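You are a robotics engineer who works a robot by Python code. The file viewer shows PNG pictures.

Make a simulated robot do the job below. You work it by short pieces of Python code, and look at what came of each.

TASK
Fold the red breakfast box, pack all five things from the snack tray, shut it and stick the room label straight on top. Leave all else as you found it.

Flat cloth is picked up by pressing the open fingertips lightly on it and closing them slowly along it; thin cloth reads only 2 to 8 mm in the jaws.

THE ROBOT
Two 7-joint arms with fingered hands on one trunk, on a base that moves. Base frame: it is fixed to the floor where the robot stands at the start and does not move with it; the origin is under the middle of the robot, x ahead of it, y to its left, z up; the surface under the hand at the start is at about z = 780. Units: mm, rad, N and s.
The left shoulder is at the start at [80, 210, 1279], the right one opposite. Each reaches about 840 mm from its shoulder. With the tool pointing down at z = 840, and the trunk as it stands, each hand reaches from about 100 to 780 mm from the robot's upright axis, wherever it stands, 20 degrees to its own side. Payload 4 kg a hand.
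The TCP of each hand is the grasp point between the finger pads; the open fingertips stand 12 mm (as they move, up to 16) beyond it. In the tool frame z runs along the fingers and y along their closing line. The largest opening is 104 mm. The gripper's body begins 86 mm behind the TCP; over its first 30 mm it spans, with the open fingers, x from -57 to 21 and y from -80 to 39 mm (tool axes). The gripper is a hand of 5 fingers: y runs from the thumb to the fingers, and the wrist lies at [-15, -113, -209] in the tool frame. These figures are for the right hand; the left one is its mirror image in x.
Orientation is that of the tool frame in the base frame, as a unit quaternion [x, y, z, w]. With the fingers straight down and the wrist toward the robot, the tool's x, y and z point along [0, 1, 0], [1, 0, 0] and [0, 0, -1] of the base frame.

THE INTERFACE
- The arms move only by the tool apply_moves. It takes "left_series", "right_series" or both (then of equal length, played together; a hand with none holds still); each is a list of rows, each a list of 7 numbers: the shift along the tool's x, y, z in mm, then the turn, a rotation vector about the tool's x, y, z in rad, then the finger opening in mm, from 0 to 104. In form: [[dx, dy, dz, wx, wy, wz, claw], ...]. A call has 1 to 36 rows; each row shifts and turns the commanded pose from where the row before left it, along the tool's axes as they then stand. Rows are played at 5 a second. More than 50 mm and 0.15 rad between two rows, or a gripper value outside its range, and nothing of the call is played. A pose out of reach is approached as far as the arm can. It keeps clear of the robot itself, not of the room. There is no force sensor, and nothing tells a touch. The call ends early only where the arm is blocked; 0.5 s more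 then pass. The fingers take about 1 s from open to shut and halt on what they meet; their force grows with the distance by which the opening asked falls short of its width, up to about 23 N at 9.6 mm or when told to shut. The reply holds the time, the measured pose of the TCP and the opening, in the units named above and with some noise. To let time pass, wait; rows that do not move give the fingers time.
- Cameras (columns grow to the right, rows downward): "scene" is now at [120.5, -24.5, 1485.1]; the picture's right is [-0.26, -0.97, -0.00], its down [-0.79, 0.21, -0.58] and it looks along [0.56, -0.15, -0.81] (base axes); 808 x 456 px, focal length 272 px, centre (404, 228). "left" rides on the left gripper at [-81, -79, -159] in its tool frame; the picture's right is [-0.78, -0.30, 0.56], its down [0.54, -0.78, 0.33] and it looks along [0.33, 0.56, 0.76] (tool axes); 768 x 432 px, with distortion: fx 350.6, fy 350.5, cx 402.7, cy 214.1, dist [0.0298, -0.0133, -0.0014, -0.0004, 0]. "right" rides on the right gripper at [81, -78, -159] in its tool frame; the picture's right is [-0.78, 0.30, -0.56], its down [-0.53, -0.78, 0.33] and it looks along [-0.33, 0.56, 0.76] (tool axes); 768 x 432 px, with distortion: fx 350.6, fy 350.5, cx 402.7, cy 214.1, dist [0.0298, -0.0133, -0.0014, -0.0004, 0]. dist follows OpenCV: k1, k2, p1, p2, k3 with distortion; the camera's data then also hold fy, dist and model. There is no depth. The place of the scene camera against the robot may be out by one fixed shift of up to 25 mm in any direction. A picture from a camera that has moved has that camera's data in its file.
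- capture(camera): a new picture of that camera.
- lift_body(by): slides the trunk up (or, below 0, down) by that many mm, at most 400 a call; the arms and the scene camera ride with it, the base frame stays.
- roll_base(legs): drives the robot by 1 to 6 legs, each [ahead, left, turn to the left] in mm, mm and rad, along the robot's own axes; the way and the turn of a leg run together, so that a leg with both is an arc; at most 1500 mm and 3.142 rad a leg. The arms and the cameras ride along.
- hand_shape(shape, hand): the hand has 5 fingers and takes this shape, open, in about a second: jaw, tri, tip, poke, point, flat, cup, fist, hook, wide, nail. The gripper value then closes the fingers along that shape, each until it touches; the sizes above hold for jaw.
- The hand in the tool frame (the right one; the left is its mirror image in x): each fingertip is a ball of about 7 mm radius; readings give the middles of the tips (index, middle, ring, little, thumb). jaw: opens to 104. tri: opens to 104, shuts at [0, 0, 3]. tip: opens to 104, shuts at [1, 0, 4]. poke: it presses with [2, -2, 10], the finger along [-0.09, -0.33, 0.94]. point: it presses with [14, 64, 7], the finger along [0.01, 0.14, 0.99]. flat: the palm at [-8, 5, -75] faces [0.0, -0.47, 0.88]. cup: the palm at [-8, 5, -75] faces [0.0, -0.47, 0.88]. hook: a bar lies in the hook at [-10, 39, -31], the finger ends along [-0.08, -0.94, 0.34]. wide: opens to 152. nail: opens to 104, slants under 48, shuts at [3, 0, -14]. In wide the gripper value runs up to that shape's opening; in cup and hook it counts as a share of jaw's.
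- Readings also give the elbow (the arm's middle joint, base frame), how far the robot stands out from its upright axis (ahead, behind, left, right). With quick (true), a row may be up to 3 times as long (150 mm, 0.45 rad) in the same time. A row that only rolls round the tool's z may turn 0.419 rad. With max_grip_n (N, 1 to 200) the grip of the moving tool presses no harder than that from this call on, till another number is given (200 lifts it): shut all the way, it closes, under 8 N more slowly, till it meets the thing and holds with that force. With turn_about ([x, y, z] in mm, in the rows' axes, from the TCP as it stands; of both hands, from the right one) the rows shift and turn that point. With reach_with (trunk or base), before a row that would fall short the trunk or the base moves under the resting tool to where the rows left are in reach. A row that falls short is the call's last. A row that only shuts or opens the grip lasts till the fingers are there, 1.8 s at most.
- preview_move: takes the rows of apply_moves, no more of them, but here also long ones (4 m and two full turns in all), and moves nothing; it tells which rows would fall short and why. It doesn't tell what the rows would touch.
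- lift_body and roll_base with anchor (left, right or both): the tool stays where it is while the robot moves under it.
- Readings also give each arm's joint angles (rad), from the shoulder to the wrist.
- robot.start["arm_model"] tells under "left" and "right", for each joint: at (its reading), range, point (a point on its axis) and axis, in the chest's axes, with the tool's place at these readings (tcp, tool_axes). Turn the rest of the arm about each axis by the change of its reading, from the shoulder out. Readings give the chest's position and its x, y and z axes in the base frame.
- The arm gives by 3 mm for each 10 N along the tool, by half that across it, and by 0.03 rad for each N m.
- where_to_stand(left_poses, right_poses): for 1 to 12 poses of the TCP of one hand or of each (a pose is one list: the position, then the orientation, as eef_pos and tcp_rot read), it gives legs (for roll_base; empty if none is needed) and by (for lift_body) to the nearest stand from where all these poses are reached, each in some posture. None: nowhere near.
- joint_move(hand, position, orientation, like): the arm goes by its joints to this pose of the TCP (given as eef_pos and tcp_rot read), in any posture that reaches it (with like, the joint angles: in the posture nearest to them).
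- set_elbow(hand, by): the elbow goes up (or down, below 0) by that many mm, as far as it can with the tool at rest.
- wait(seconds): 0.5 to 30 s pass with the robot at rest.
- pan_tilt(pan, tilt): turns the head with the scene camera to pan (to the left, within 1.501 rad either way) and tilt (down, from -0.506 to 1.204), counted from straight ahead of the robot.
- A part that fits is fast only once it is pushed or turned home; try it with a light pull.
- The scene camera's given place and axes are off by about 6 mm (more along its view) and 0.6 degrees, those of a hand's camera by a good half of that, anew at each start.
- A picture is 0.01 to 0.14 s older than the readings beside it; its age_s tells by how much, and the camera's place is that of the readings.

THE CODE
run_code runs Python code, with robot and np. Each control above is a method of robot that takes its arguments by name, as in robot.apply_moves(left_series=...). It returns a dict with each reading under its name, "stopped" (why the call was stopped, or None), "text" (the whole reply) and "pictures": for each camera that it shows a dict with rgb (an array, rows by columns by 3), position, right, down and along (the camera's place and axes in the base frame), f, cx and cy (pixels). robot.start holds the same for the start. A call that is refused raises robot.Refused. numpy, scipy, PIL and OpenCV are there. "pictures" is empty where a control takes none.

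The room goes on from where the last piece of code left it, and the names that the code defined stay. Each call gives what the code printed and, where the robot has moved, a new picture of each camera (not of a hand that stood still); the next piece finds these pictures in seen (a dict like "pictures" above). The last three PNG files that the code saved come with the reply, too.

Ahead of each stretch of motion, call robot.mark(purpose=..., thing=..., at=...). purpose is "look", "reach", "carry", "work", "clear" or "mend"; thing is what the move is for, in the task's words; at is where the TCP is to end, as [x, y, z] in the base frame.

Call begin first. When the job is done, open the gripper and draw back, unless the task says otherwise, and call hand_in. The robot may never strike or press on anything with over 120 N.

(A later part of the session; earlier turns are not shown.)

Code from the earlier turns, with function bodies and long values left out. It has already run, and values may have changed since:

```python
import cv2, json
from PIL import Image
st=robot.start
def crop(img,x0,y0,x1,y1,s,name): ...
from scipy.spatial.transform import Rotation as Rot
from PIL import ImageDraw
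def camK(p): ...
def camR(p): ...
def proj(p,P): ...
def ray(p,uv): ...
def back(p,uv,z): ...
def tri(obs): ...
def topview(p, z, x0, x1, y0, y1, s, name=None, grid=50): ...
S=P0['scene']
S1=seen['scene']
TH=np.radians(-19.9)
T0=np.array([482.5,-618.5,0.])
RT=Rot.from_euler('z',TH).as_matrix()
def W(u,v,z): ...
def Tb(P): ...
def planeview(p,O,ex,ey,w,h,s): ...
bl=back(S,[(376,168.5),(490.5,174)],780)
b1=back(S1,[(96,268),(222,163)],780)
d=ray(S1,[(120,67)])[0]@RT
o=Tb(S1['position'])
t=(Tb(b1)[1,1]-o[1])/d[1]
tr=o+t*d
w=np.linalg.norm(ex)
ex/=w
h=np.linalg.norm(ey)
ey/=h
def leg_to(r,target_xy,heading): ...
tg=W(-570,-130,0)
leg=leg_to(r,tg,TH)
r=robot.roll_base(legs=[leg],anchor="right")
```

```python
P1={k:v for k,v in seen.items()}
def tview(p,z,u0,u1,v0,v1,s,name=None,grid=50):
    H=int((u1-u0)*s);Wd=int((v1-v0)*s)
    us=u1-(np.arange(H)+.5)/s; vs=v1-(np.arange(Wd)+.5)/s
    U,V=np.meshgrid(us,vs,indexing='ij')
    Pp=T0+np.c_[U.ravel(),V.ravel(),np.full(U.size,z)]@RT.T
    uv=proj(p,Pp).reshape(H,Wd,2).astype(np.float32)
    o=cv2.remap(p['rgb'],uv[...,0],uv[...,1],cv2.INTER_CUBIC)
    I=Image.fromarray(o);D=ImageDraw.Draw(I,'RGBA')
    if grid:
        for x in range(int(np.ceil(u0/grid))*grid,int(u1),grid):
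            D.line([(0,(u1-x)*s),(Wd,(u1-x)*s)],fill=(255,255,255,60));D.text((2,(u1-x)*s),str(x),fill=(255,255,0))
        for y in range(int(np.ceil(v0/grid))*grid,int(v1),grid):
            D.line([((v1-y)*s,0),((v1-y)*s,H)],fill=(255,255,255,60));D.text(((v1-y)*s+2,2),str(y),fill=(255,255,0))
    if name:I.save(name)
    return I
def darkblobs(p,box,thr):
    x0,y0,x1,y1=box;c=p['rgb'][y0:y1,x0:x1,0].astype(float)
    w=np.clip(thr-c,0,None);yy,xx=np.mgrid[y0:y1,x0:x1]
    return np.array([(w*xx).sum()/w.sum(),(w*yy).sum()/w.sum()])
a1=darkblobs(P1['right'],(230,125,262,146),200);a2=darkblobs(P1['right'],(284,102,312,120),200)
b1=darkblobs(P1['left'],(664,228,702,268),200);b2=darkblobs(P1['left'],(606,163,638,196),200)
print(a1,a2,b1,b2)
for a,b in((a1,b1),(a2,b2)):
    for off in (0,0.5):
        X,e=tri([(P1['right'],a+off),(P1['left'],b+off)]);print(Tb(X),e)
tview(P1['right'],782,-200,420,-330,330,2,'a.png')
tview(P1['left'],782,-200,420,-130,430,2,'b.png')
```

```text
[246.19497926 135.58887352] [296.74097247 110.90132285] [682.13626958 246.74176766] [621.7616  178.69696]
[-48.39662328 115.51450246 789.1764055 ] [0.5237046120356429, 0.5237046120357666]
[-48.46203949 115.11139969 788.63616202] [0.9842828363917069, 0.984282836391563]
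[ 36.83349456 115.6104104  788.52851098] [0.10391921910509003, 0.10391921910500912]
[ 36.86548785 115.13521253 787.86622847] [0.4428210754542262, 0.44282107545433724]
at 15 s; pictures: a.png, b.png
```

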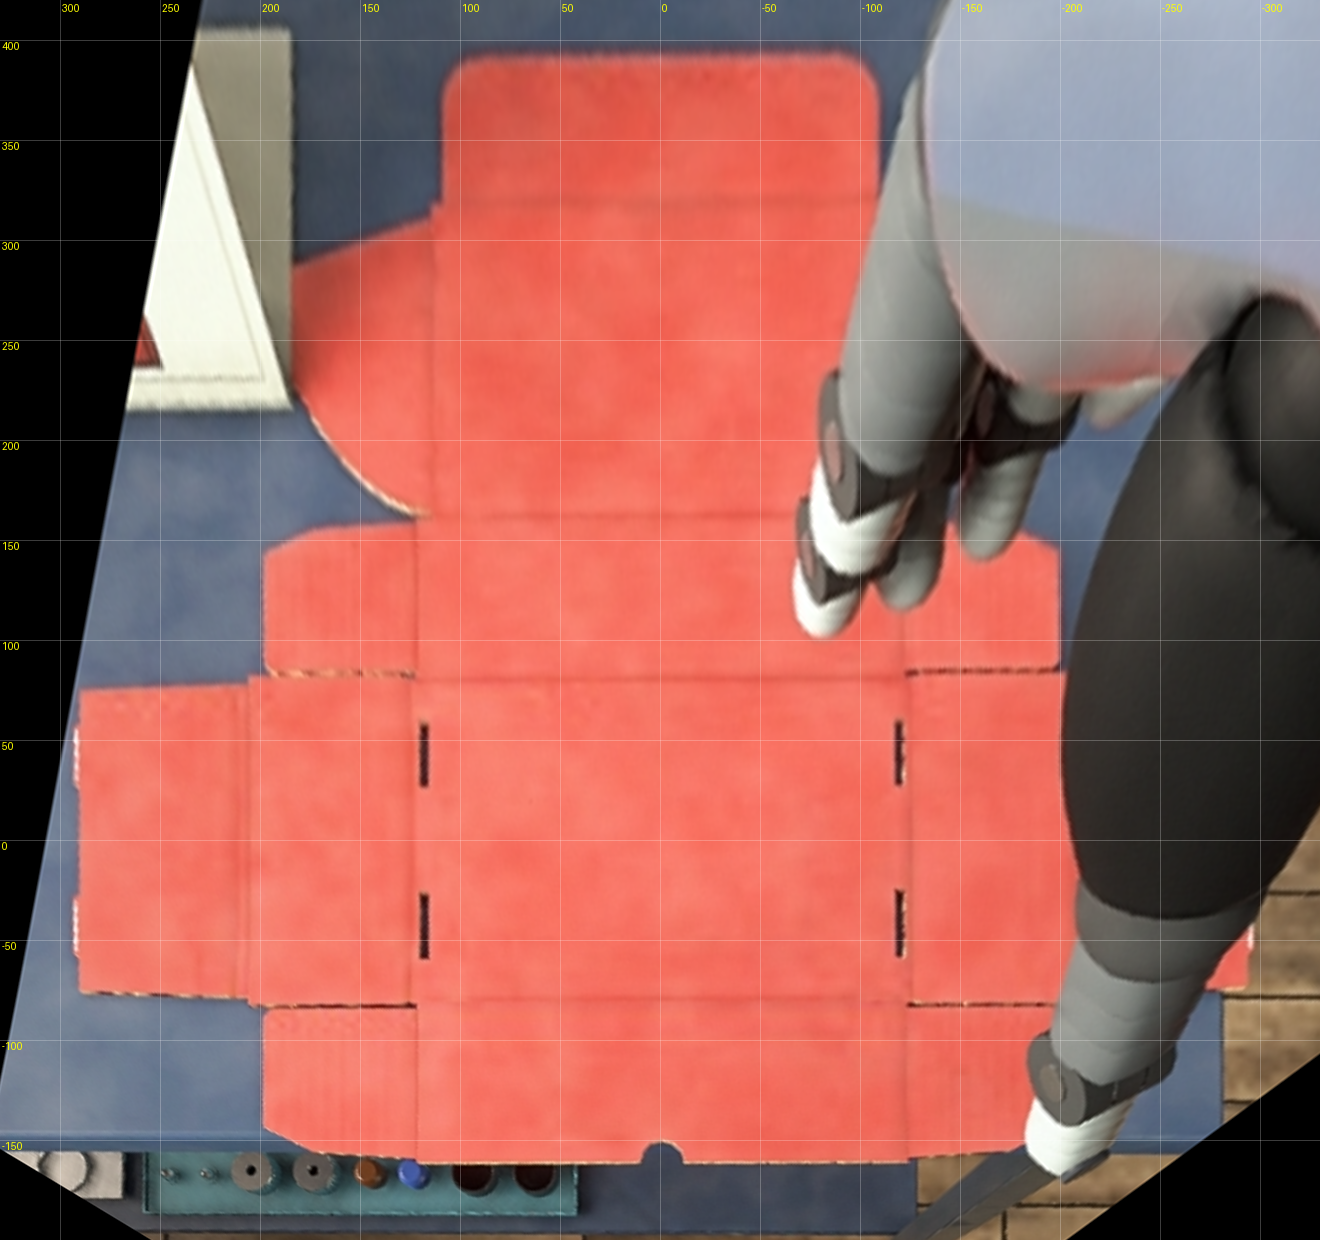

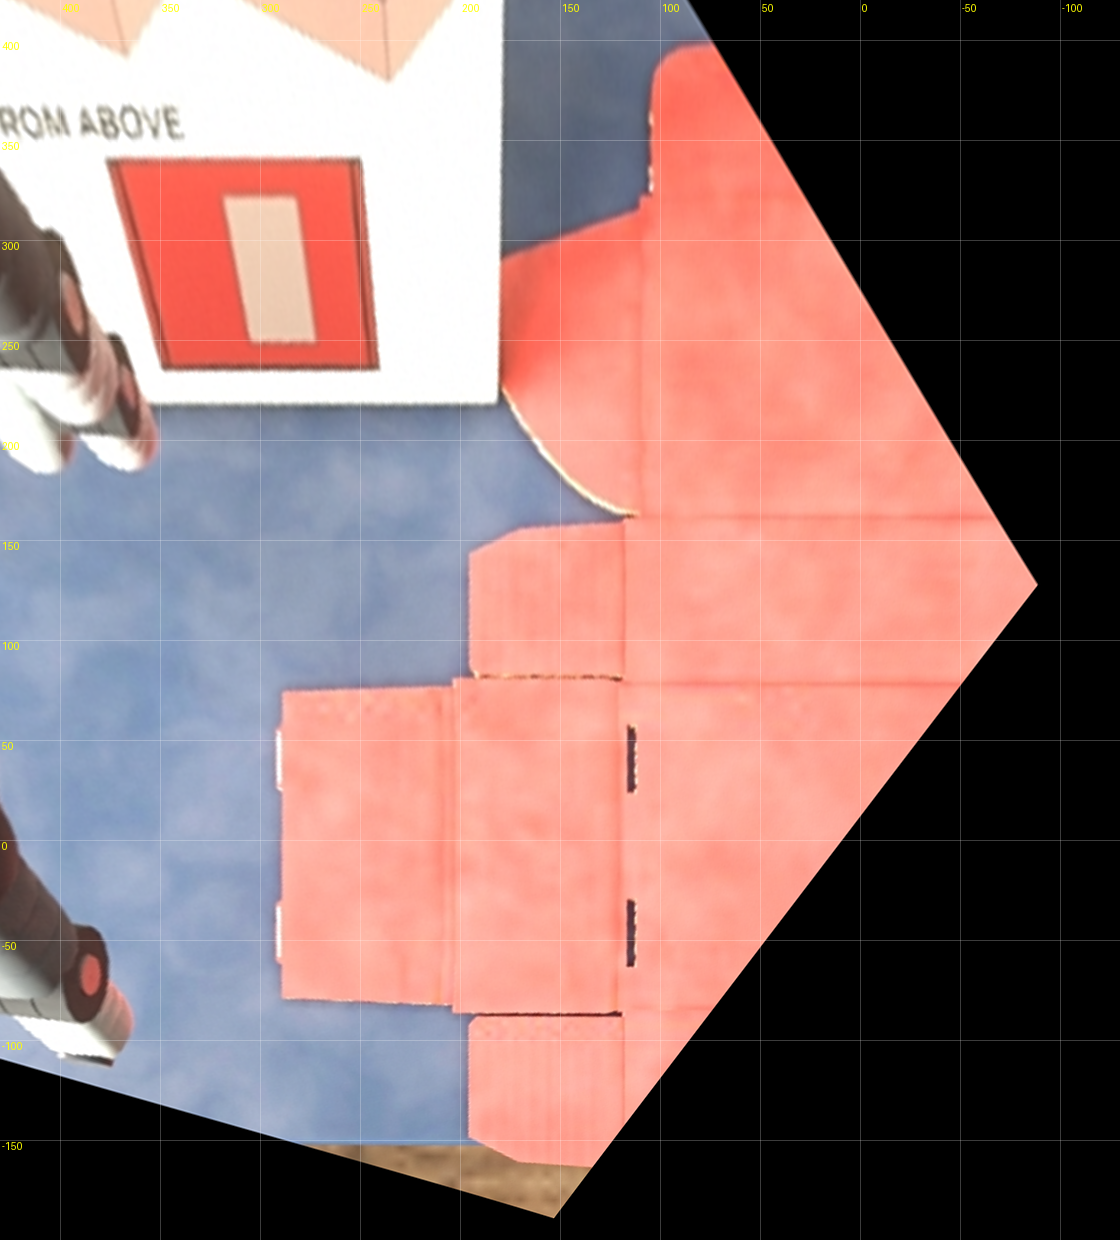

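```python
robot.mark(purpose="reach",thing="red breakfast box",at=[float(x) for x in W(-100,60,800)])
r=robot.hand_shape(shape="flat",hand="left")
r=robot.hand_shape(shape="flat",hand="right")
print(r['text'])
```

```text
time_s: 16.9
left_eef_pos: [526.3, -347.2, 1027.8]
left_tcp_rot: [0.818, 0.575, -0.001, 0.001]
left_finger_gap: 0.0
left_shape: flat
left_fingertips: [[-11.9, 92.1, -21.3], [9.6, 106.0, -19.5], [32.6, 97.4, -23.8], [54.4, 72.0, -32.4], [-41.0, 56.3, -47.1]]
left_joint angles: [0.768, 0.674, -0.307, 1.632, 0.464, -1.651, -0.279]
left_elbow: [204.4, -295.4, 1032.8]
right_eef_pos: [295.5, -629.1, 1033.1]
right_tcp_rot: [0.706, 0.708, -0.001, 0.0]
right_finger_gap: 0.2
right_shape: flat
right_fingertips: [[11.2, 91.1, -17.5], [-10.3, 104.2, -15.8], [-32.1, 93.9, -19.7], [-52.6, 71.8, -31.1], [46.4, 53.1, -44.9]]
right_joint angles: [-0.026, 0.688, -0.937, 1.965, 0.169, -1.845, 0.74]
right_elbow: [77.1, -838.3, 1039.5]
trunk travel left (down, up): [-653.0, 187.0]
robot x, y, heading: [-95.8, -541.6, -0.347]
stands out: [637.0, 270.0, 456.0, 294.0]
chest position: [-93.6, -541.1, 1277.9]
chest axes: [[0.9415, -0.3371, -0.0024], [0.3371, 0.9415, -0.001], [0.0026, 0.0002, 1.0]]
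head pan, tilt: [0.0, 1.0]
at 17 s; pictures: scene, right, left
```

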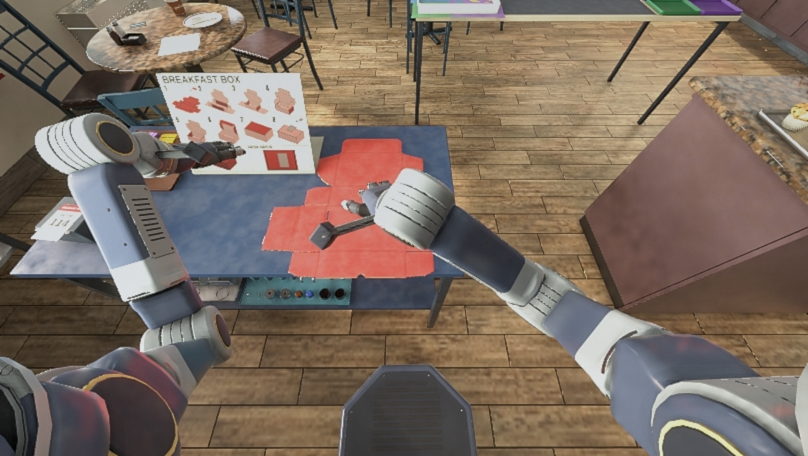

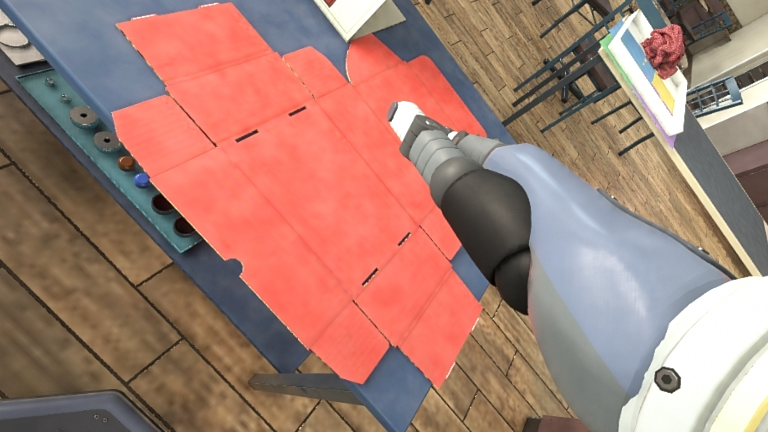

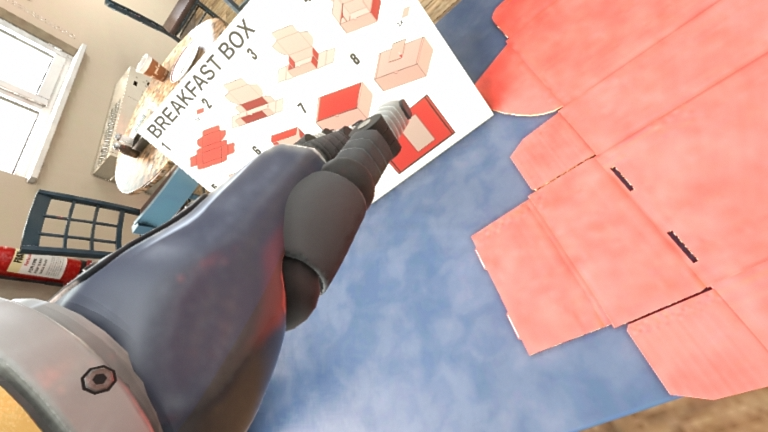

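```python
from scipy.spatial.transform import Slerp
from scipy.interpolate import PchipInterpolator
R0=np.array([[0,1,0],[1,0,0],[0,0,-1.]]).T
def rot(ax,deg): return Rot.from_euler(ax,deg,degrees=True).as_matrix()
def ori(yaw,pitch=0,roll=0):
    # table frame. yaw: heading of tool y; pitch>0: tool z swings forward; roll>0: tool z swings to the left
    return rot('z',yaw)@rot('x',roll)@rot('y',-pitch)@R0
def meas(r,h):
    return Tb(r[h+'_eef_pos']), RT.T@Rot.from_quat(r[h+'_tcp_rot']).as_matrix()
def tips(r,h):
    p,R=meas(r,h);return p+np.array(r[h+'_fingertips'])@R.T
cmd={h:list(meas(r,h))+[0.] for h in('left','right')}
def at(point,tip,R): return np.array(point,float)-R@np.array(tip,float)
def dense(start,wps,speed=40,wspeed=0.13):
    # wps: (pos,R,grip[,mm per row]); returns poses with time in rows
    ts=[0.];ps=[start[0]];Rs=[start[1]];gs=[start[2]]
    for w in wps:
        sp=w[3] if len(w)>3 else speed
        d=np.linalg.norm(w[0]-ps[-1]);a=Rot.from_matrix(Rs[-1].T@w[1]).magnitude()
        ts.append(ts[-1]+max(d/sp,a/wspeed,0.3,(w[4] if len(w)>4 else 0)));ps.append(np.array(w[0],float));Rs.append(w[1]);gs.append(gs[-1] if w[2] is None else w[2])
    return np.array(ts),np.array(ps),Rs,np.array(gs,float)
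def sample(tr,n):
    ts,ps,Rs,gs=tr;t=np.linspace(0,ts[-1],n+1)[1:];t[-1]=ts[-1]
    P=PchipInterpolator(ts,ps)(t);R=Slerp(ts,Rot.from_matrix(Rs))(t).as_matrix();G=np.interp(t,ts,gs)
    return list(zip(P,R,G))
def torows(start,poses):
    p,R=start[0],start[1];rows=[]
    for P,Q,g in poses:
        rows.append([float(x) for x in R.T@(P-p)]+[float(x) for x in Rot.from_matrix(R.T@Q).as_rotvec()]+[float(g)]);p,R=P,Q
    return rows
def plan(left=None,right=None,start=None,**kw):
    start=start or cmd
    trs={h:dense(start[h],w,**kw) for h,w in(('left',left),('right',right)) if w}
    n=int(np.ceil(max(t[0][-1] for t in trs.values())-1e-6))
    while True:
        poses={h:sample(t,n) for h,t in trs.items()};rows={h:torows(start[h],p) for h,p in poses.items()}
        if all(np.linalg.norm(x[:3])<49.5 and np.linalg.norm(x[3:6])<0.148 for rr in rows.values() for x in rr):break
        n+=1
    return poses,rows,n
def report(r,hs=('left','right')):
    print('t',r['time_s'],'stopped',r['stopped'])
    for h in hs:
        p,R=meas(r,h)
        print(h,'tcp',p.round(1),'err',(p-cmd[h][0]).round(1),'roterr',np.degrees(Rot.from_matrix(R@cmd[h][1].T).as_rotvec()).round(1),'gap',r[h+'_finger_gap'],'q',r[h+'_joint angles'],'elbow',Tb(r[h+'_elbow']).round())
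        print('   tips',tips(r,h).round(1).tolist());print('   tool',r[h+'_fingertips'])
def preview(left=None,right=None,start=None,**kw):
    poses,rows,n=plan(left,right,start,**kw)
    if n>36: print('rows',n,'(first 36)')
    x=robot.preview_move(**{h+'_series':v[:36] for h,v in rows.items()});print(n,x['text']);return poses
LOG=[]
def go(left=None,right=None,opts={},quiet=False,**kw):
    global r
    poses,rows,n=plan(left,right,**kw)
    k=int(np.ceil(n/36));edges=np.linspace(0,n,k+1).round().astype(int)
    for a,b in zip(edges[:-1],edges[1:]):
        r=robot.apply_moves(**{h+'_series':v[a:b] for h,v in rows.items()},**opts)
        for h in rows: cmd[h]=list(poses[h][b-1])
        if r['stopped']:
            print('STOPPED',r['text']);break
    LOG.append(r)
    if not quiet: print('rows',n);report(r,list(rows))
    return r
def mark(purpose,thing,p): robot.mark(purpose=purpose,thing=thing,at=[round(float(x),1) for x in W(*p)])
# ---- arm model
AM=st['arm_model']
def fk(h,q):
    m=AM[h];R=np.eye(3);t=np.zeros(3);pts=[]
    for p,a,q0,qi in zip(m['point'],m['axis'],m['at'],q):
        p=np.array(p);a=np.array(a)/np.linalg.norm(a);pts.append(R@p+t)
        Q=Rot.from_rotvec(a*(qi-q0)).as_matrix();t=R@(p-Q@p)+t;R=R@Q
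    return R@np.array(m['tcp'])+t,R@np.array(m['tool_axes']).T,np.array(pts)
def chest(r): return Tb(r['chest position']),RT.T@np.array(r['chest axes']).T
from scipy.optimize import least_squares
def ik(h,p,R,q0,dz=0,ch=None):
    c,C=ch or chest(r);c=c+[0,0,dz];pl=C.T@(p-c);Rl=C.T@R;rg=np.array(AM[h]['range'])
    def f(q):
        a,B,_=fk(h,q);return np.r_[a-pl,200*Rot.from_matrix(B.T@Rl).as_rotvec(),1.0*(q-q0)]
    s=least_squares(f,np.clip(q0,rg[:,0]+.021,rg[:,1]-.021),bounds=(rg[:,0]+.02,rg[:,1]-.02))
    return s.x,np.linalg.norm(s.fun[:6]),c+fk(h,s.x)[2]@C.T
c,C=chest(r);print(c)
for h in('left','right'):
    a,B,pts=fk(h,r[h+'_joint angles']);print(h,c+C@a,meas(r,h)[0],(c+pts@C.T).round())
FT={'right':np.array([-9.6,106,-19.5]),'left':np.array([9.6,106,-19.5])}
q=np.array(r['right_joint angles'])
for du in(-80,-115):
  for dz in(0,-100):
    for yaw in(50,65,80):
        R=ori(yaw);p=at((250+du,-300,752),FT['right'],R)
        x,e,pts=ik('right',p,R,q,dz);print(du,dz,yaw,x.round(2),round(e,1),np.linalg.norm(pts[5]-pts[1]).round())
```

```text
[-568.04536716 -123.31435785 1277.9       ]
left [ -53.37649207  271.13035791 1028.97874746] [ -51.16035201  270.00879316 1027.8       ] [[-491.   88. 1348.]
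 [-491.   88. 1278.]
 [-451.  127. 1207.]
 [-372.  212. 1031.]
 [-313.  229. 1107.]
 [-167.  286. 1238.]
 [-125.  286. 1182.]]
right [-173.93972819  -72.63085742 1034.09853311] [-172.22585652  -73.61803004 1033.1       ] [[-490. -332. 1348.]
 [-490. -332. 1278.]
 [-433. -331. 1209.]
 [-308. -343. 1039.]
 [-308. -278. 1112.]
 [-276. -125. 1243.]
 [-236. -111. 1187.]]
-80 0 50 [ 0.25  0.97 -0.21  0.05  1.   -0.78 -1.61] 28.2 599.0
-80 0 65 [ 0.27  1.   -0.26  0.05  1.02 -0.85 -1.82] 60.9 599.0
-80 0 80 [ 0.27  1.03 -0.33  0.05  1.04 -0.91 -2.  ] 94.4 599.0
-80 -100 50 [ 0.3   1.04 -0.3   0.25  0.93 -1.06 -1.37] 0.1 590.0
-80 -100 65 [ 0.29  1.15 -0.25  0.05  0.95 -1.08 -1.69] 28.8 599.0
-80 -100 80 [ 0.29  1.17 -0.31  0.05  0.97 -1.12 -1.89] 63.9 599.0
-115 0 50 [ 0.28  0.95 -0.19  0.05  0.98 -0.85 -1.63] 7.3 599.0
-115 0 65 [ 0.3   0.98 -0.24  0.05  1.   -0.93 -1.83] 40.0 599.0
-115 0 80 [ 0.29  1.01 -0.31  0.05  1.01 -0.98 -2.01] 73.2 599.0
-115 -100 50 [ 0.42  0.85 -0.42  0.62  0.93 -1.14 -1.23] 0.0 560.0
-115 -100 65 [ 0.31  1.14 -0.23  0.05  0.92 -1.16 -1.7 ] 7.9 599.0
-115 -100 80 [ 0.31  1.17 -0.29  0.05  0.95 -1.2  -1.9 ] 42.8 599.0
at 17 s; pictures: none, as the robot has not moved
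```

```python
ZT=784.
def lidpose(c,th,s,v,n,yaw,pitch,roll,follow=1.0):
    # c: box centre (u,v); lid frame: s from back crease, v, n along the inner normal
    Q=rot('y',-th);tip=np.array([c[0]+80.5,c[1],ZT])+Q@np.array([s,v,n])
    R=rot('y',-th*follow)@ori(yaw,pitch,roll)
    return at(tip,FT['right'],R),R
q=np.array(r['right_joint angles'])
c=(-115,-150)
for th,s,v,n,yaw,pitch,roll in[(0,150,-230,50,45,15,0),(0,165,-146,-14,50,23,-10),(10,160,-140,-7,55,23,-10),(20,155,-110,-7,62,23,-10),(40,145,-90,-7,75,23,-10),(60,135,-80,-7,85,23,-10),(90,125,-80,-7,90,23,-10),(110,120,-80,-7,90,23,-10),(130,120,-80,-7,90,23,-10)]:
    p,R=lidpose(c,th,s,v,n,yaw,pitch,roll)
    for _ in range(2): q,e,pts=ik('right',p,R,q,-150)
    tp=np.array([[12,92,-21],[-9.6,106,-19.5],[-33,97,-24],[-54,72,-32],[41,56,-47],[81,-78,-159],[-15,-113,-209]])@R.T+p
    loc=(tp-[c[0]+80.5,c[1],ZT])@rot('y',-th)
    print(th,q.round(2),round(e,1),np.linalg.norm(pts[5]-pts[1]).round(),'elb',pts[3].round(),'wr',pts[5].round(),'n',loc[:,2].round(),'thumb',loc[4].round())
```

```text
0 [ 0.64  0.77 -0.28  0.96  1.04 -1.37 -1.23] 0.0 514.0 elb [-337. -454.  900.] wr [ -65. -569.  960.] n [ 48.  50.  52.  53.  64. 137. 176.] thumb [  75. -233.   64.]
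0 [ 0.47  0.66 -0.23  0.79  1.2  -1.08 -1.64] 0.0 539.0 elb [-342. -413.  880.] wr [ -55. -501.  858.] n [-22. -14.  -9.  -8. -17.  26.  74.] thumb [  90. -157.  -17.]
10 [ 0.47  0.67 -0.19  0.78  1.31 -1.12 -1.86] 0.0 539.0 elb [-339. -414.  881.] wr [ -55. -511.  863.] n [-15.  -7.  -2.  -1. -10.  33.  81.] thumb [  86. -157.  -10.]
20 [ 0.43  0.68 -0.17  0.77  1.4  -1.16 -2.08] 0.0 541.0 elb [-333. -408.  883.] wr [ -47. -499.  866.] n [-15.  -7.  -2.  -1. -10.  33.  81.] thumb [  83. -136.  -10.]
40 [ 0.43  0.72 -0.14  0.78  1.5  -1.29 -2.46] 0.0 540.0 elb [-324. -411.  890.] wr [ -38. -504.  887.] n [-15.  -7.  -2.  -1. -10.  33.  81.] thumb [  81. -132.  -10.]
60 [ 0.45  0.67 -0.14  0.95  1.54 -1.37 -2.74] 0.0 515.0 elb [-338. -408.  880.] wr [ -55. -504.  912.] n [-15.  -7.  -2.  -1. -10.  33.  81.] thumb [  79. -132.  -10.]
90 [ 0.46  0.45 -0.03  1.33  1.57 -1.44 -2.98] 28.4 447.0 elb [-389. -382.  849.] wr [-125. -500.  932.] n [-15.  -7.  -2.  -1. -10.  33.  81.] thumb [  74. -137.  -10.]
110 [ 0.39  0.32  0.12  1.57  1.57 -1.52 -2.98] 80.6 396.0 elb [-418. -360.  838.] wr [-176. -498.  951.] n [-15.  -7.  -2.  -1. -10.  33.  81.] thumb [  69. -137.  -10.]
130 [-0.1   0.35  0.88  1.67  1.57 -1.87 -2.98] 137.6 372.0 elb [-402. -308.  842.] wr [-218. -518.  954.] n [-15.  -7.  -2.  -1. -10.  33.  81.] thumb [  69. -137.  -10.]
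at 17 s; pictures: none, as the robot has not moved
```

```python
mark("reach","red breakfast box",(-70,55,783))
r=robot.lift_body(by=-150)
for h in cmd: cmd[h]=list(meas(r,h))+[0.]
report(r)
RL=ori(-45,6,0)
pl=at((5,-20,790+7),FT['left'],RL)
Rr_=ori(45,15,0)
pr=at((110,-390,850),FT['right'],Rr_)
L=[(at((20,60,850),FT['left'],ori(-35,5)),ori(-35,5),0),(pl+[0,0,15],RL,0),(pl,RL,0,12)]
Rw=[(cmd['right'][0]+[30,-200,15],ori(30,8),0),(pr,Rr_,0)]
ps=preview(L,Rw)
```

```text
t 19.2 stopped None
left tcp [-51.1 268.6 878.9] err [0. 0. 0.] roterr [0. 0. 0.] gap 0.0 q [0.768, 0.675, -0.307, 1.632, 0.464, -1.653, -0.278] elbow [-369.  209.  884.]
   tips [[41.3, 257.4, 899.9], [54.9, 278.4, 898.4], [46.3, 301.4, 902.7], [21.9, 323.2, 911.7], [5.0, 228.3, 925.5]]
   tool [[-11.4, 92.3, -20.9], [9.6, 106.0, -19.5], [32.6, 97.4, -23.8], [54.4, 73.1, -32.9], [-40.5, 56.0, -46.5]]
right tcp [-171.   -75.7  883.9] err [0. 0. 0.] roterr [0. 0. 0.] gap 0.2 q [-0.026, 0.686, -0.934, 1.965, 0.169, -1.845, 0.737] elbow [-310. -344.  891.]
   tips [[-87.0, -34.0, 905.0], [-67.8, -50.0, 903.2], [-68.6, -72.5, 907.1], [-83.2, -101.7, 915.9], [-131.4, -17.8, 930.3]]
   tool [[10.4, 93.3, -21.1], [-11.2, 105.8, -19.3], [-32.1, 97.3, -23.2], [-54.5, 73.6, -32.0], [40.8, 57.1, -46.4]]
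12 every row is in reach
left fingertips at the last pose, as now bent (base frame): [[456.0, -635.0, 796.0], [481.0, -638.0, 796.0], [497.0, -621.0, 800.0], [506.0, -589.0, 806.0], [413.0, -612.0, 818.0]]
right fingertips at the last pose, as now bent (base frame): [[431.0, -1009.0, 849.0], [452.0, -1023.0, 850.0], [452.0, -1046.0, 852.0], [438.0, -1077.0, 854.0], [381.0, -999.0, 864.0]]
at 19 s; pictures: scene, right, left
```

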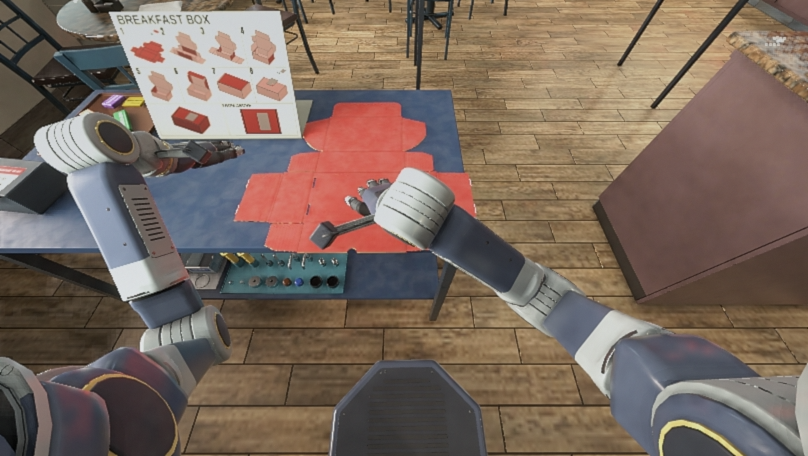

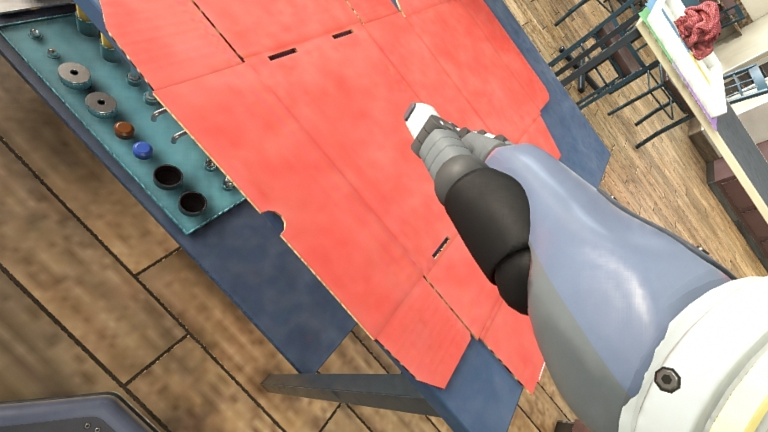

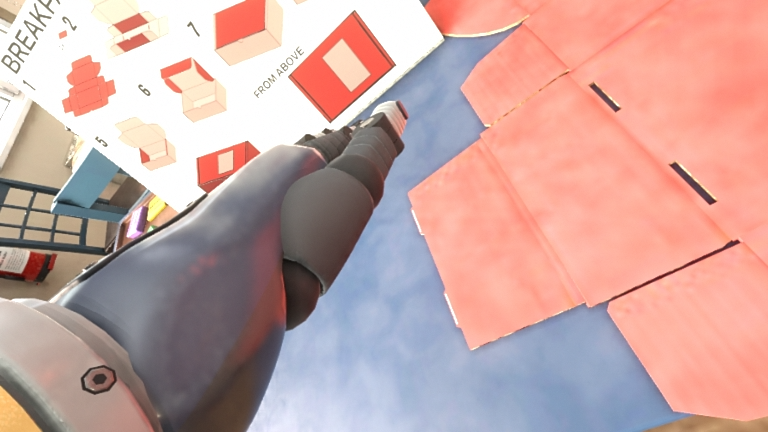

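```python
P2=dict(seen)
pl=at((5,-20,787+7),FT['left'],RL)
L[1]=(pl+[0,0,15],RL,0);L[2]=(pl,RL,0,12)
mark("reach","red breakfast box",pl)
go(L,Rw);
```

```text
rows 12
t 22.2 stopped None
left tcp [-75.8  46.1 765. ] err [-0.9 -0.2  1.5] roterr [0.1 0.3 0.3] gap 0.0 q [0.586, 0.305, -0.476, 1.663, 0.696, -1.415, -0.799] elbow [-434.  133.  836.]
   tips [[-19.2, -26.7, 795.1], [4.6, -19.7, 795.0], [14.4, 2.9, 798.3], [12.4, 37.2, 804.7], [-67.9, -18.5, 816.9]]
   tool [[-12.1, 94.0, -20.8], [9.6, 106.0, -19.5], [32.6, 97.4, -23.8], [55.6, 72.7, -32.7], [-40.5, 56.0, -46.5]]
right tcp [  32.1 -451.5  803.1] err [-2.3  0.5 -0.6] roterr [ 0.2 -0.  -0.1] gap 0.2 q [0.798, 0.806, -0.531, 1.019, 1.203, -1.335, -1.155] elbow [-353. -486.  908.]
   tips [[84.7, -384.6, 847.9], [108.9, -391.1, 849.4], [117.1, -412.4, 850.9], [115.0, -446.0, 853.1], [33.9, -392.4, 862.9]]
   tool [[10.4, 93.3, -21.1], [-11.2, 105.8, -19.3], [-32.1, 97.3, -23.2], [-54.5, 73.6, -32.0], [40.8, 57.1, -46.4]]
at 22 s; pictures: scene, right, left
```

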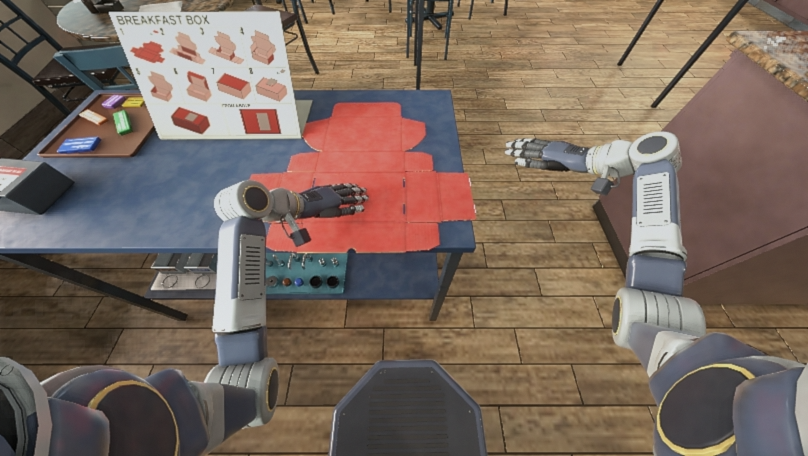

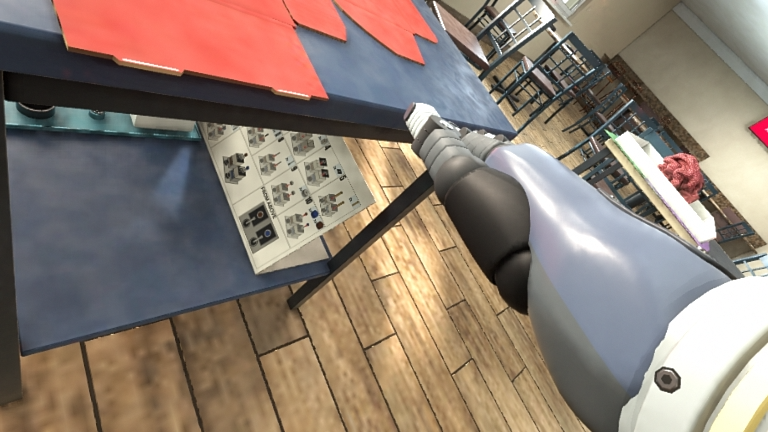

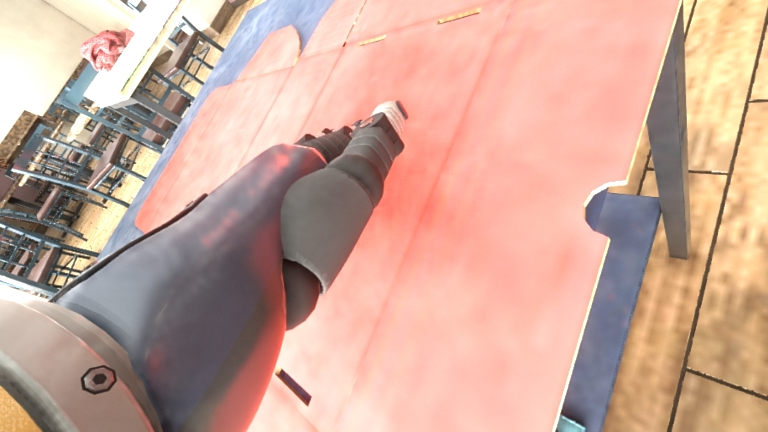

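```python
P3=dict(seen)
BX=dict(hu=80.5,hv=123.5,hw=81.,lid=157.,lv=113.,tuck=74.,so=82.5,strip=5.,si=79.)
def H(R=np.eye(3),t=(0,0,0)):
    M=np.eye(4);M[:3,:3]=R;M[:3,3]=t;return M
def box_panels(b):
    # b: dict u,v,z,yaw and angles F,B,FL,FR,BL,BR (ears),L,R (outer),Li,Ri (roll 0..180),lid,tuck,DL,DR
    g=lambda k:b.get(k,0.)
    M0=H(rot('z',g('yaw'))@rot('y',g('pitch'))@rot('x',g('roll')),(b['u'],b['v'],b['z']));o={}
    def add(n,M,poly): o[n]=(M@np.c_[np.array(poly,float),np.zeros(len(poly)),np.ones(len(poly))].T).T[:,:3]
    def hinge(M,t,dirdeg,a): return M@H(rot('z',dirdeg),(*t,0))@H(rot('y',-a))
    rect=lambda l,w,w2=None:[(0,-w),(l,-(w2 or w)),(l,w2 or w),(0,w)]
    hu,hv=BX['hu'],BX['hv'];add('base',M0,[(-hu,-hv),(hu,-hv),(hu,hv),(-hu,hv)])
    for i,(su,sv) in enumerate([(1,1),(-1,1),(1,-1),(-1,-1)]):
        add('slot%d'%i,M0,[(su*26,sv*116.5),(su*58.5,sv*116.5),(su*58.5,sv*121),(su*26,sv*121)])
    ear=[(0,3),(73,3),(76.5,6),(76.5,63),(50,75),(0,78)]
    for nm,t,d in(('F',(-hu,0),180),('B',(hu,0),0)):
        M=hinge(M0,t,d,g(nm));add(nm,M,rect(BX['hw'],122.5))
        for sg in(1,-1):
            side='L' if (sg>0)==(nm=='B') else 'R'
            E=hinge(M,(0,sg*122.5),90*sg,g(nm+side));add(nm+side,E,[(a,-sg*c) for a,c in ear])
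        if nm=='B':
            Ml=hinge(M,(BX['hw'],0),0,g('lid'));add('lid',Ml,rect(BX['lid'],BX['lv']))
            add('tuck',hinge(Ml,(BX['lid'],0),0,g('tuck')),[(0,-109),(56,-109),(69,-103),(74,-90),(74,90),(69,103),(56,109),(0,109)])
            for sg,n2 in((1,'DL'),(-1,'DR')):
                add(n2,hinge(Ml,(0,sg*BX['lv']),90*sg,g(n2)),[(a,-sg*c) for a,c in[(0,1),(20,6),(45,26),(62,48),(71,66),(71,125),(0,149)]])
    for sg,nm in((1,'L'),(-1,'R')):
        M=hinge(M0,(0,sg*hv),90*sg,g(nm));add(nm,M,rect(BX['so'],82.5))
        M2=hinge(M,(BX['so'],0),0,g(nm+'i')/2);M3=hinge(M2,(BX['strip'],0),0,g(nm+'i')/2)
        add(nm+'i',M3,[(0,-79),(79,-76),(79,-57),(82,-56),(82,-28),(79,-27),(79,27),(82,28),(82,56),(79,57),(79,76),(0,79)])
    return o
def projT(p,X): return proj(p,T0+np.atleast_2d(X)@RT.T)
def overlay(p,b,name,s=2,box=None,only=None,pts=None):
    im=cv2.resize(p['rgb'],None,fx=s,fy=s,interpolation=cv2.INTER_CUBIC)
    if b is not None:
      for n,poly in box_panels(b).items():
        if only and n not in only: continue
        for a,c in zip(poly,np.roll(poly,-1,0)):
            X=np.linspace(a,c,12);ok=((T0+X@RT.T-p['position'])@p['along'])>25
            uv=(projT(p,X[ok])+.5)*s-.5 if ok.sum()>1 else []
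            if len(uv) and np.abs(uv).max()<2e4: cv2.polylines(im,[np.round(uv*8).astype(np.int32)],False,(0,255,0),1,cv2.LINE_AA,3)
    if pts is not None:
        for uv in (projT(p,pts)+.5)*s-.5: cv2.circle(im,tuple(int(round(x)) for x in uv),3,(0,255,255),-1)
    if box: im=im[int(box[1]*s):int(box[3]*s),int(box[0]*s):int(box[2]*s)]
    Image.fromarray(im).save(name)
b=dict(u=0,v=0,z=783)
overlay(P3['right'],b,'a.png',3,(0,0,520,200))
overlay(P3['left'],b,'b.png',2)
overlay(P3['scene'],b,'c.png',4,(200,80,560,280),pts=np.r_[tips(r,'left'),tips(r,'right')])
```

```text
at 22 s; pictures: a.png, b.png, c.png
```

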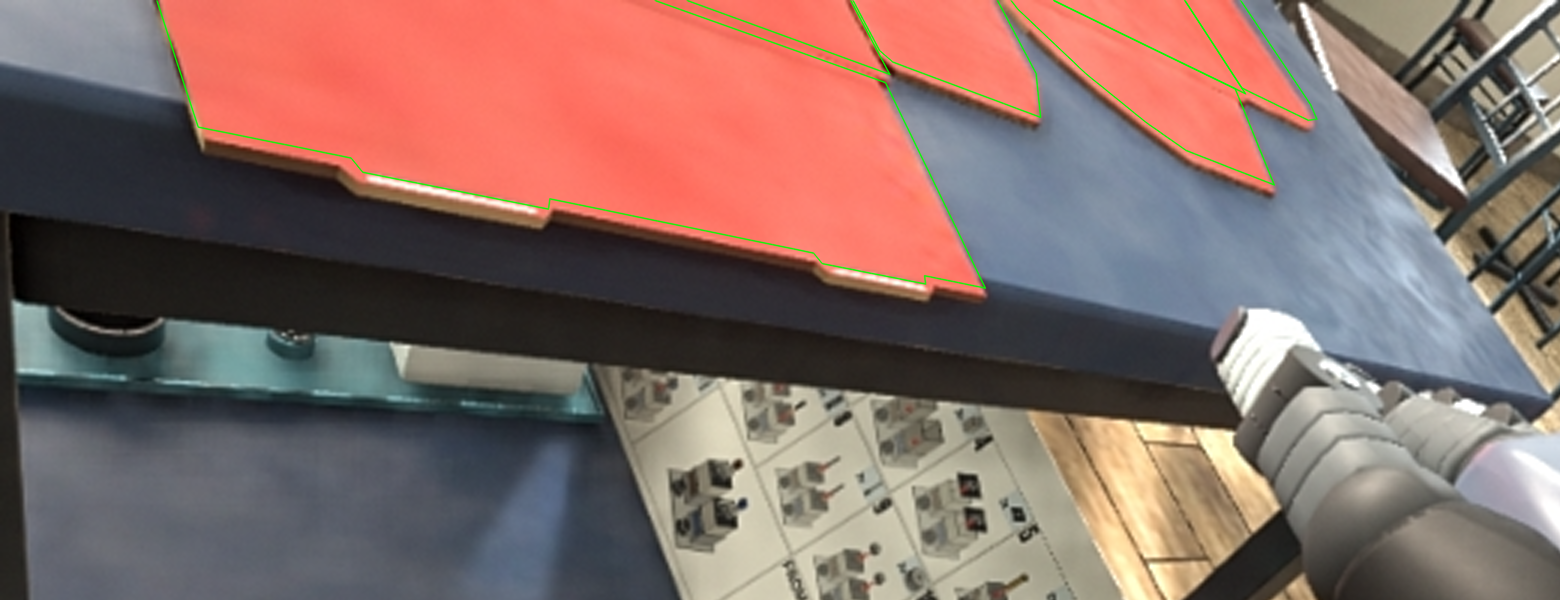

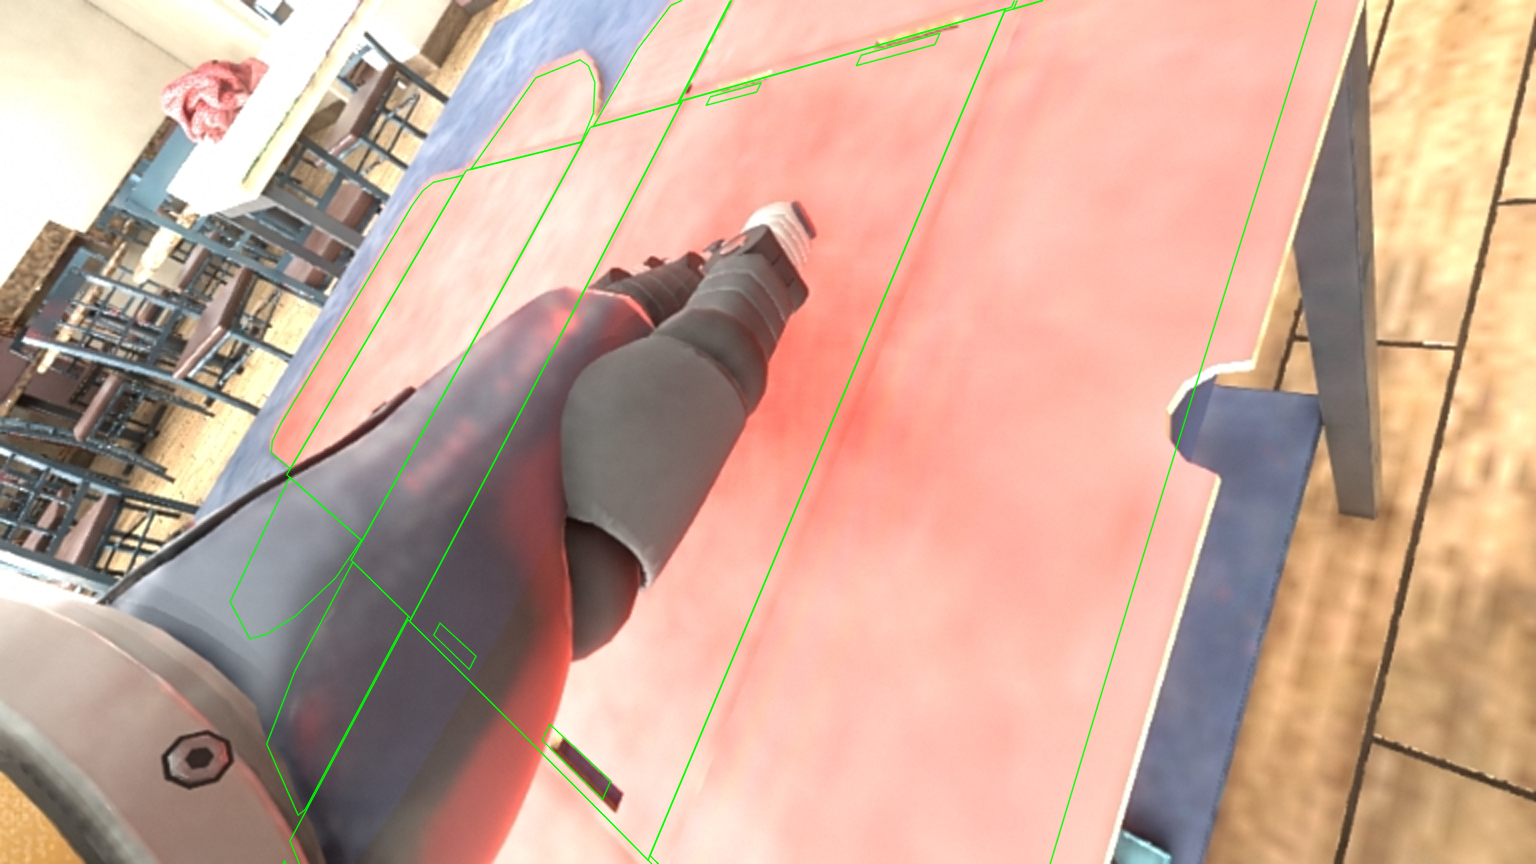

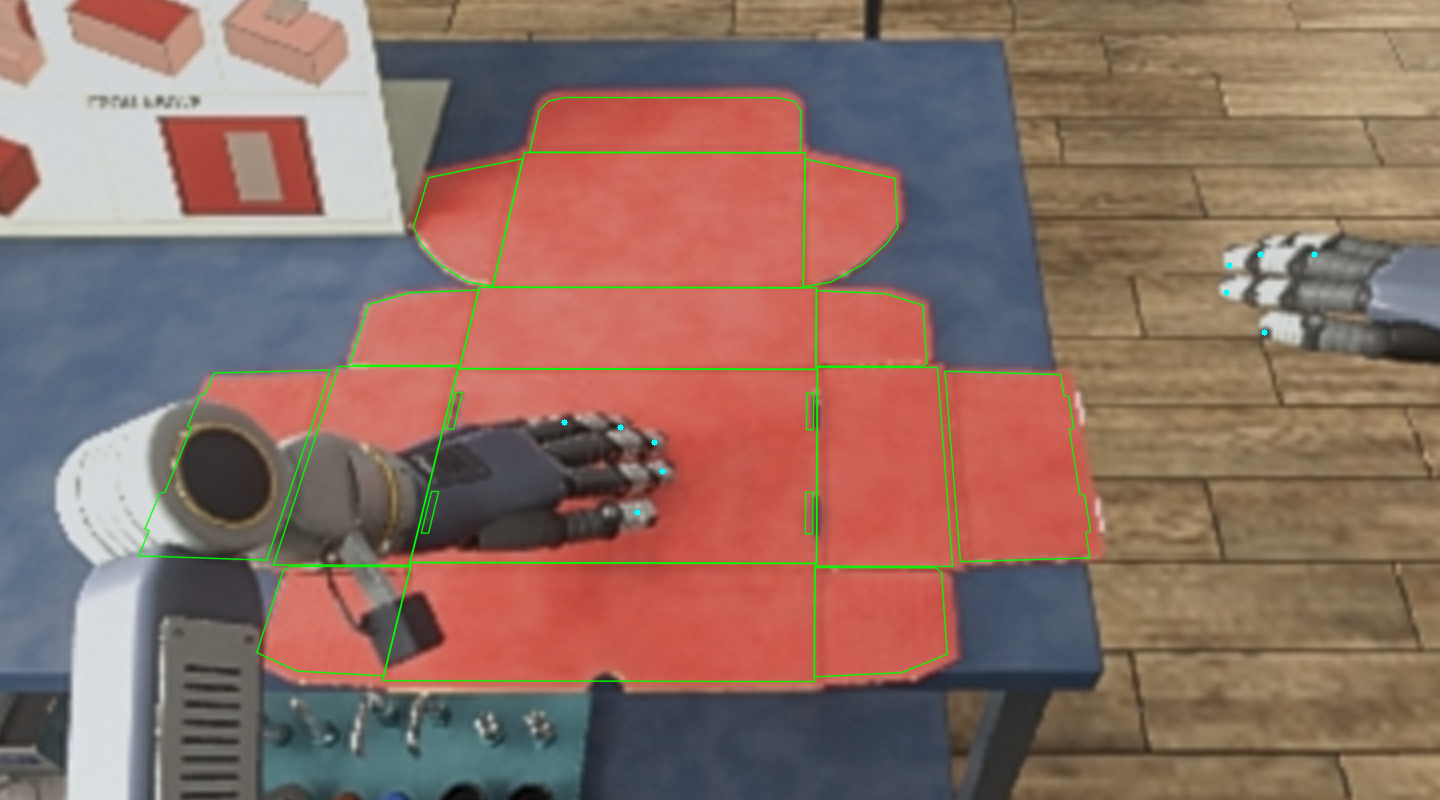

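```python
pl=at((5,-20,779+7),FT['left'],RL)
mark("work","red breakfast box",pl)
go([(pl,RL,0,4)]);
```

```text
rows 2
t 23.1 stopped None
left tcp [-75.7  45.7 756.4] err [-0.8 -0.6  0.9] roterr [-0.2 -0.1  0.2] gap 0.0 q [0.59, 0.293, -0.475, 1.644, 0.703, -1.391, -0.824] elbow [-437.  129.  835.]
   tips [[-18.6, -27.3, 789.1], [5.9, -21.2, 788.2], [14.3, 2.5, 790.5], [11.0, 35.1, 796.3], [-68.2, -18.7, 808.8]]
   tool [[-11.7, 94.9, -22.6], [9.9, 107.8, -20.3], [32.6, 97.4, -23.8], [53.5, 72.9, -32.3], [-40.5, 56.0, -46.5]]
at 23 s; pictures: scene, left
```

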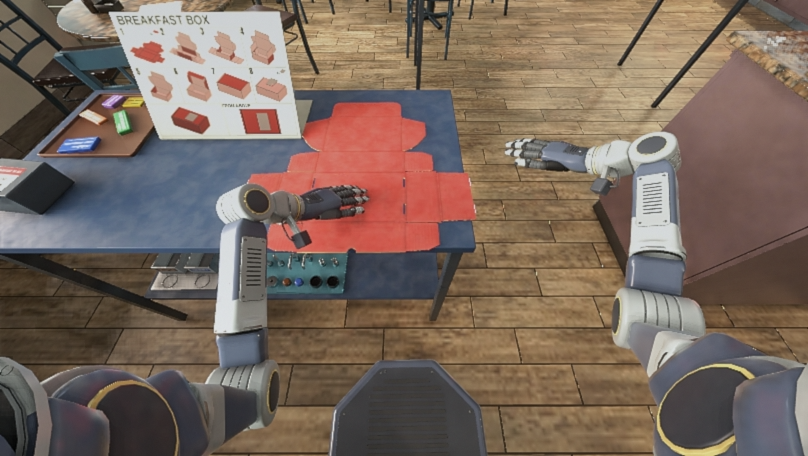

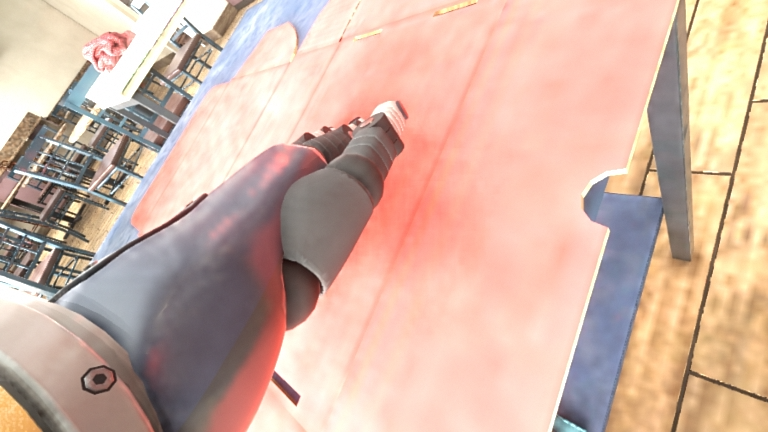

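```python
ZT=781.5
p1=at((5,-20,775.5+7),FT['left'],RL)
p2=p1+[-115,-150,0]
mark("work","red breakfast box",p2)
go([(p1,RL,0,4),(p1+[-4,-14,0],RL,0,12),(p2+[8,10,0],RL,0,24),(p2,RL,0,10)]);
```

```text
rows 11
t 25.8 stopped None
left tcp [-187.3 -101.7  754.7] err [2.6 2.  2.7] roterr [-0.5 -0.8  0.6] gap 96.0 q [0.356, -0.124, -0.661, 2.002, 0.281, -1.222, -0.508] elbow [-545.   76.  833.]
   tips [[-129.2, -175.4, 793.3], [-106.3, -167.3, 787.4], [-97.8, -143.8, 790.0], [-100.1, -111.6, 796.7], [-180.0, -165.8, 807.4]]
   tool [[-11.9, 97.0, -27.2], [9.9, 106.9, -20.0], [32.6, 96.9, -23.8], [54.1, 73.7, -33.2], [-40.5, 56.0, -46.5]]
at 26 s; pictures: scene, left
```

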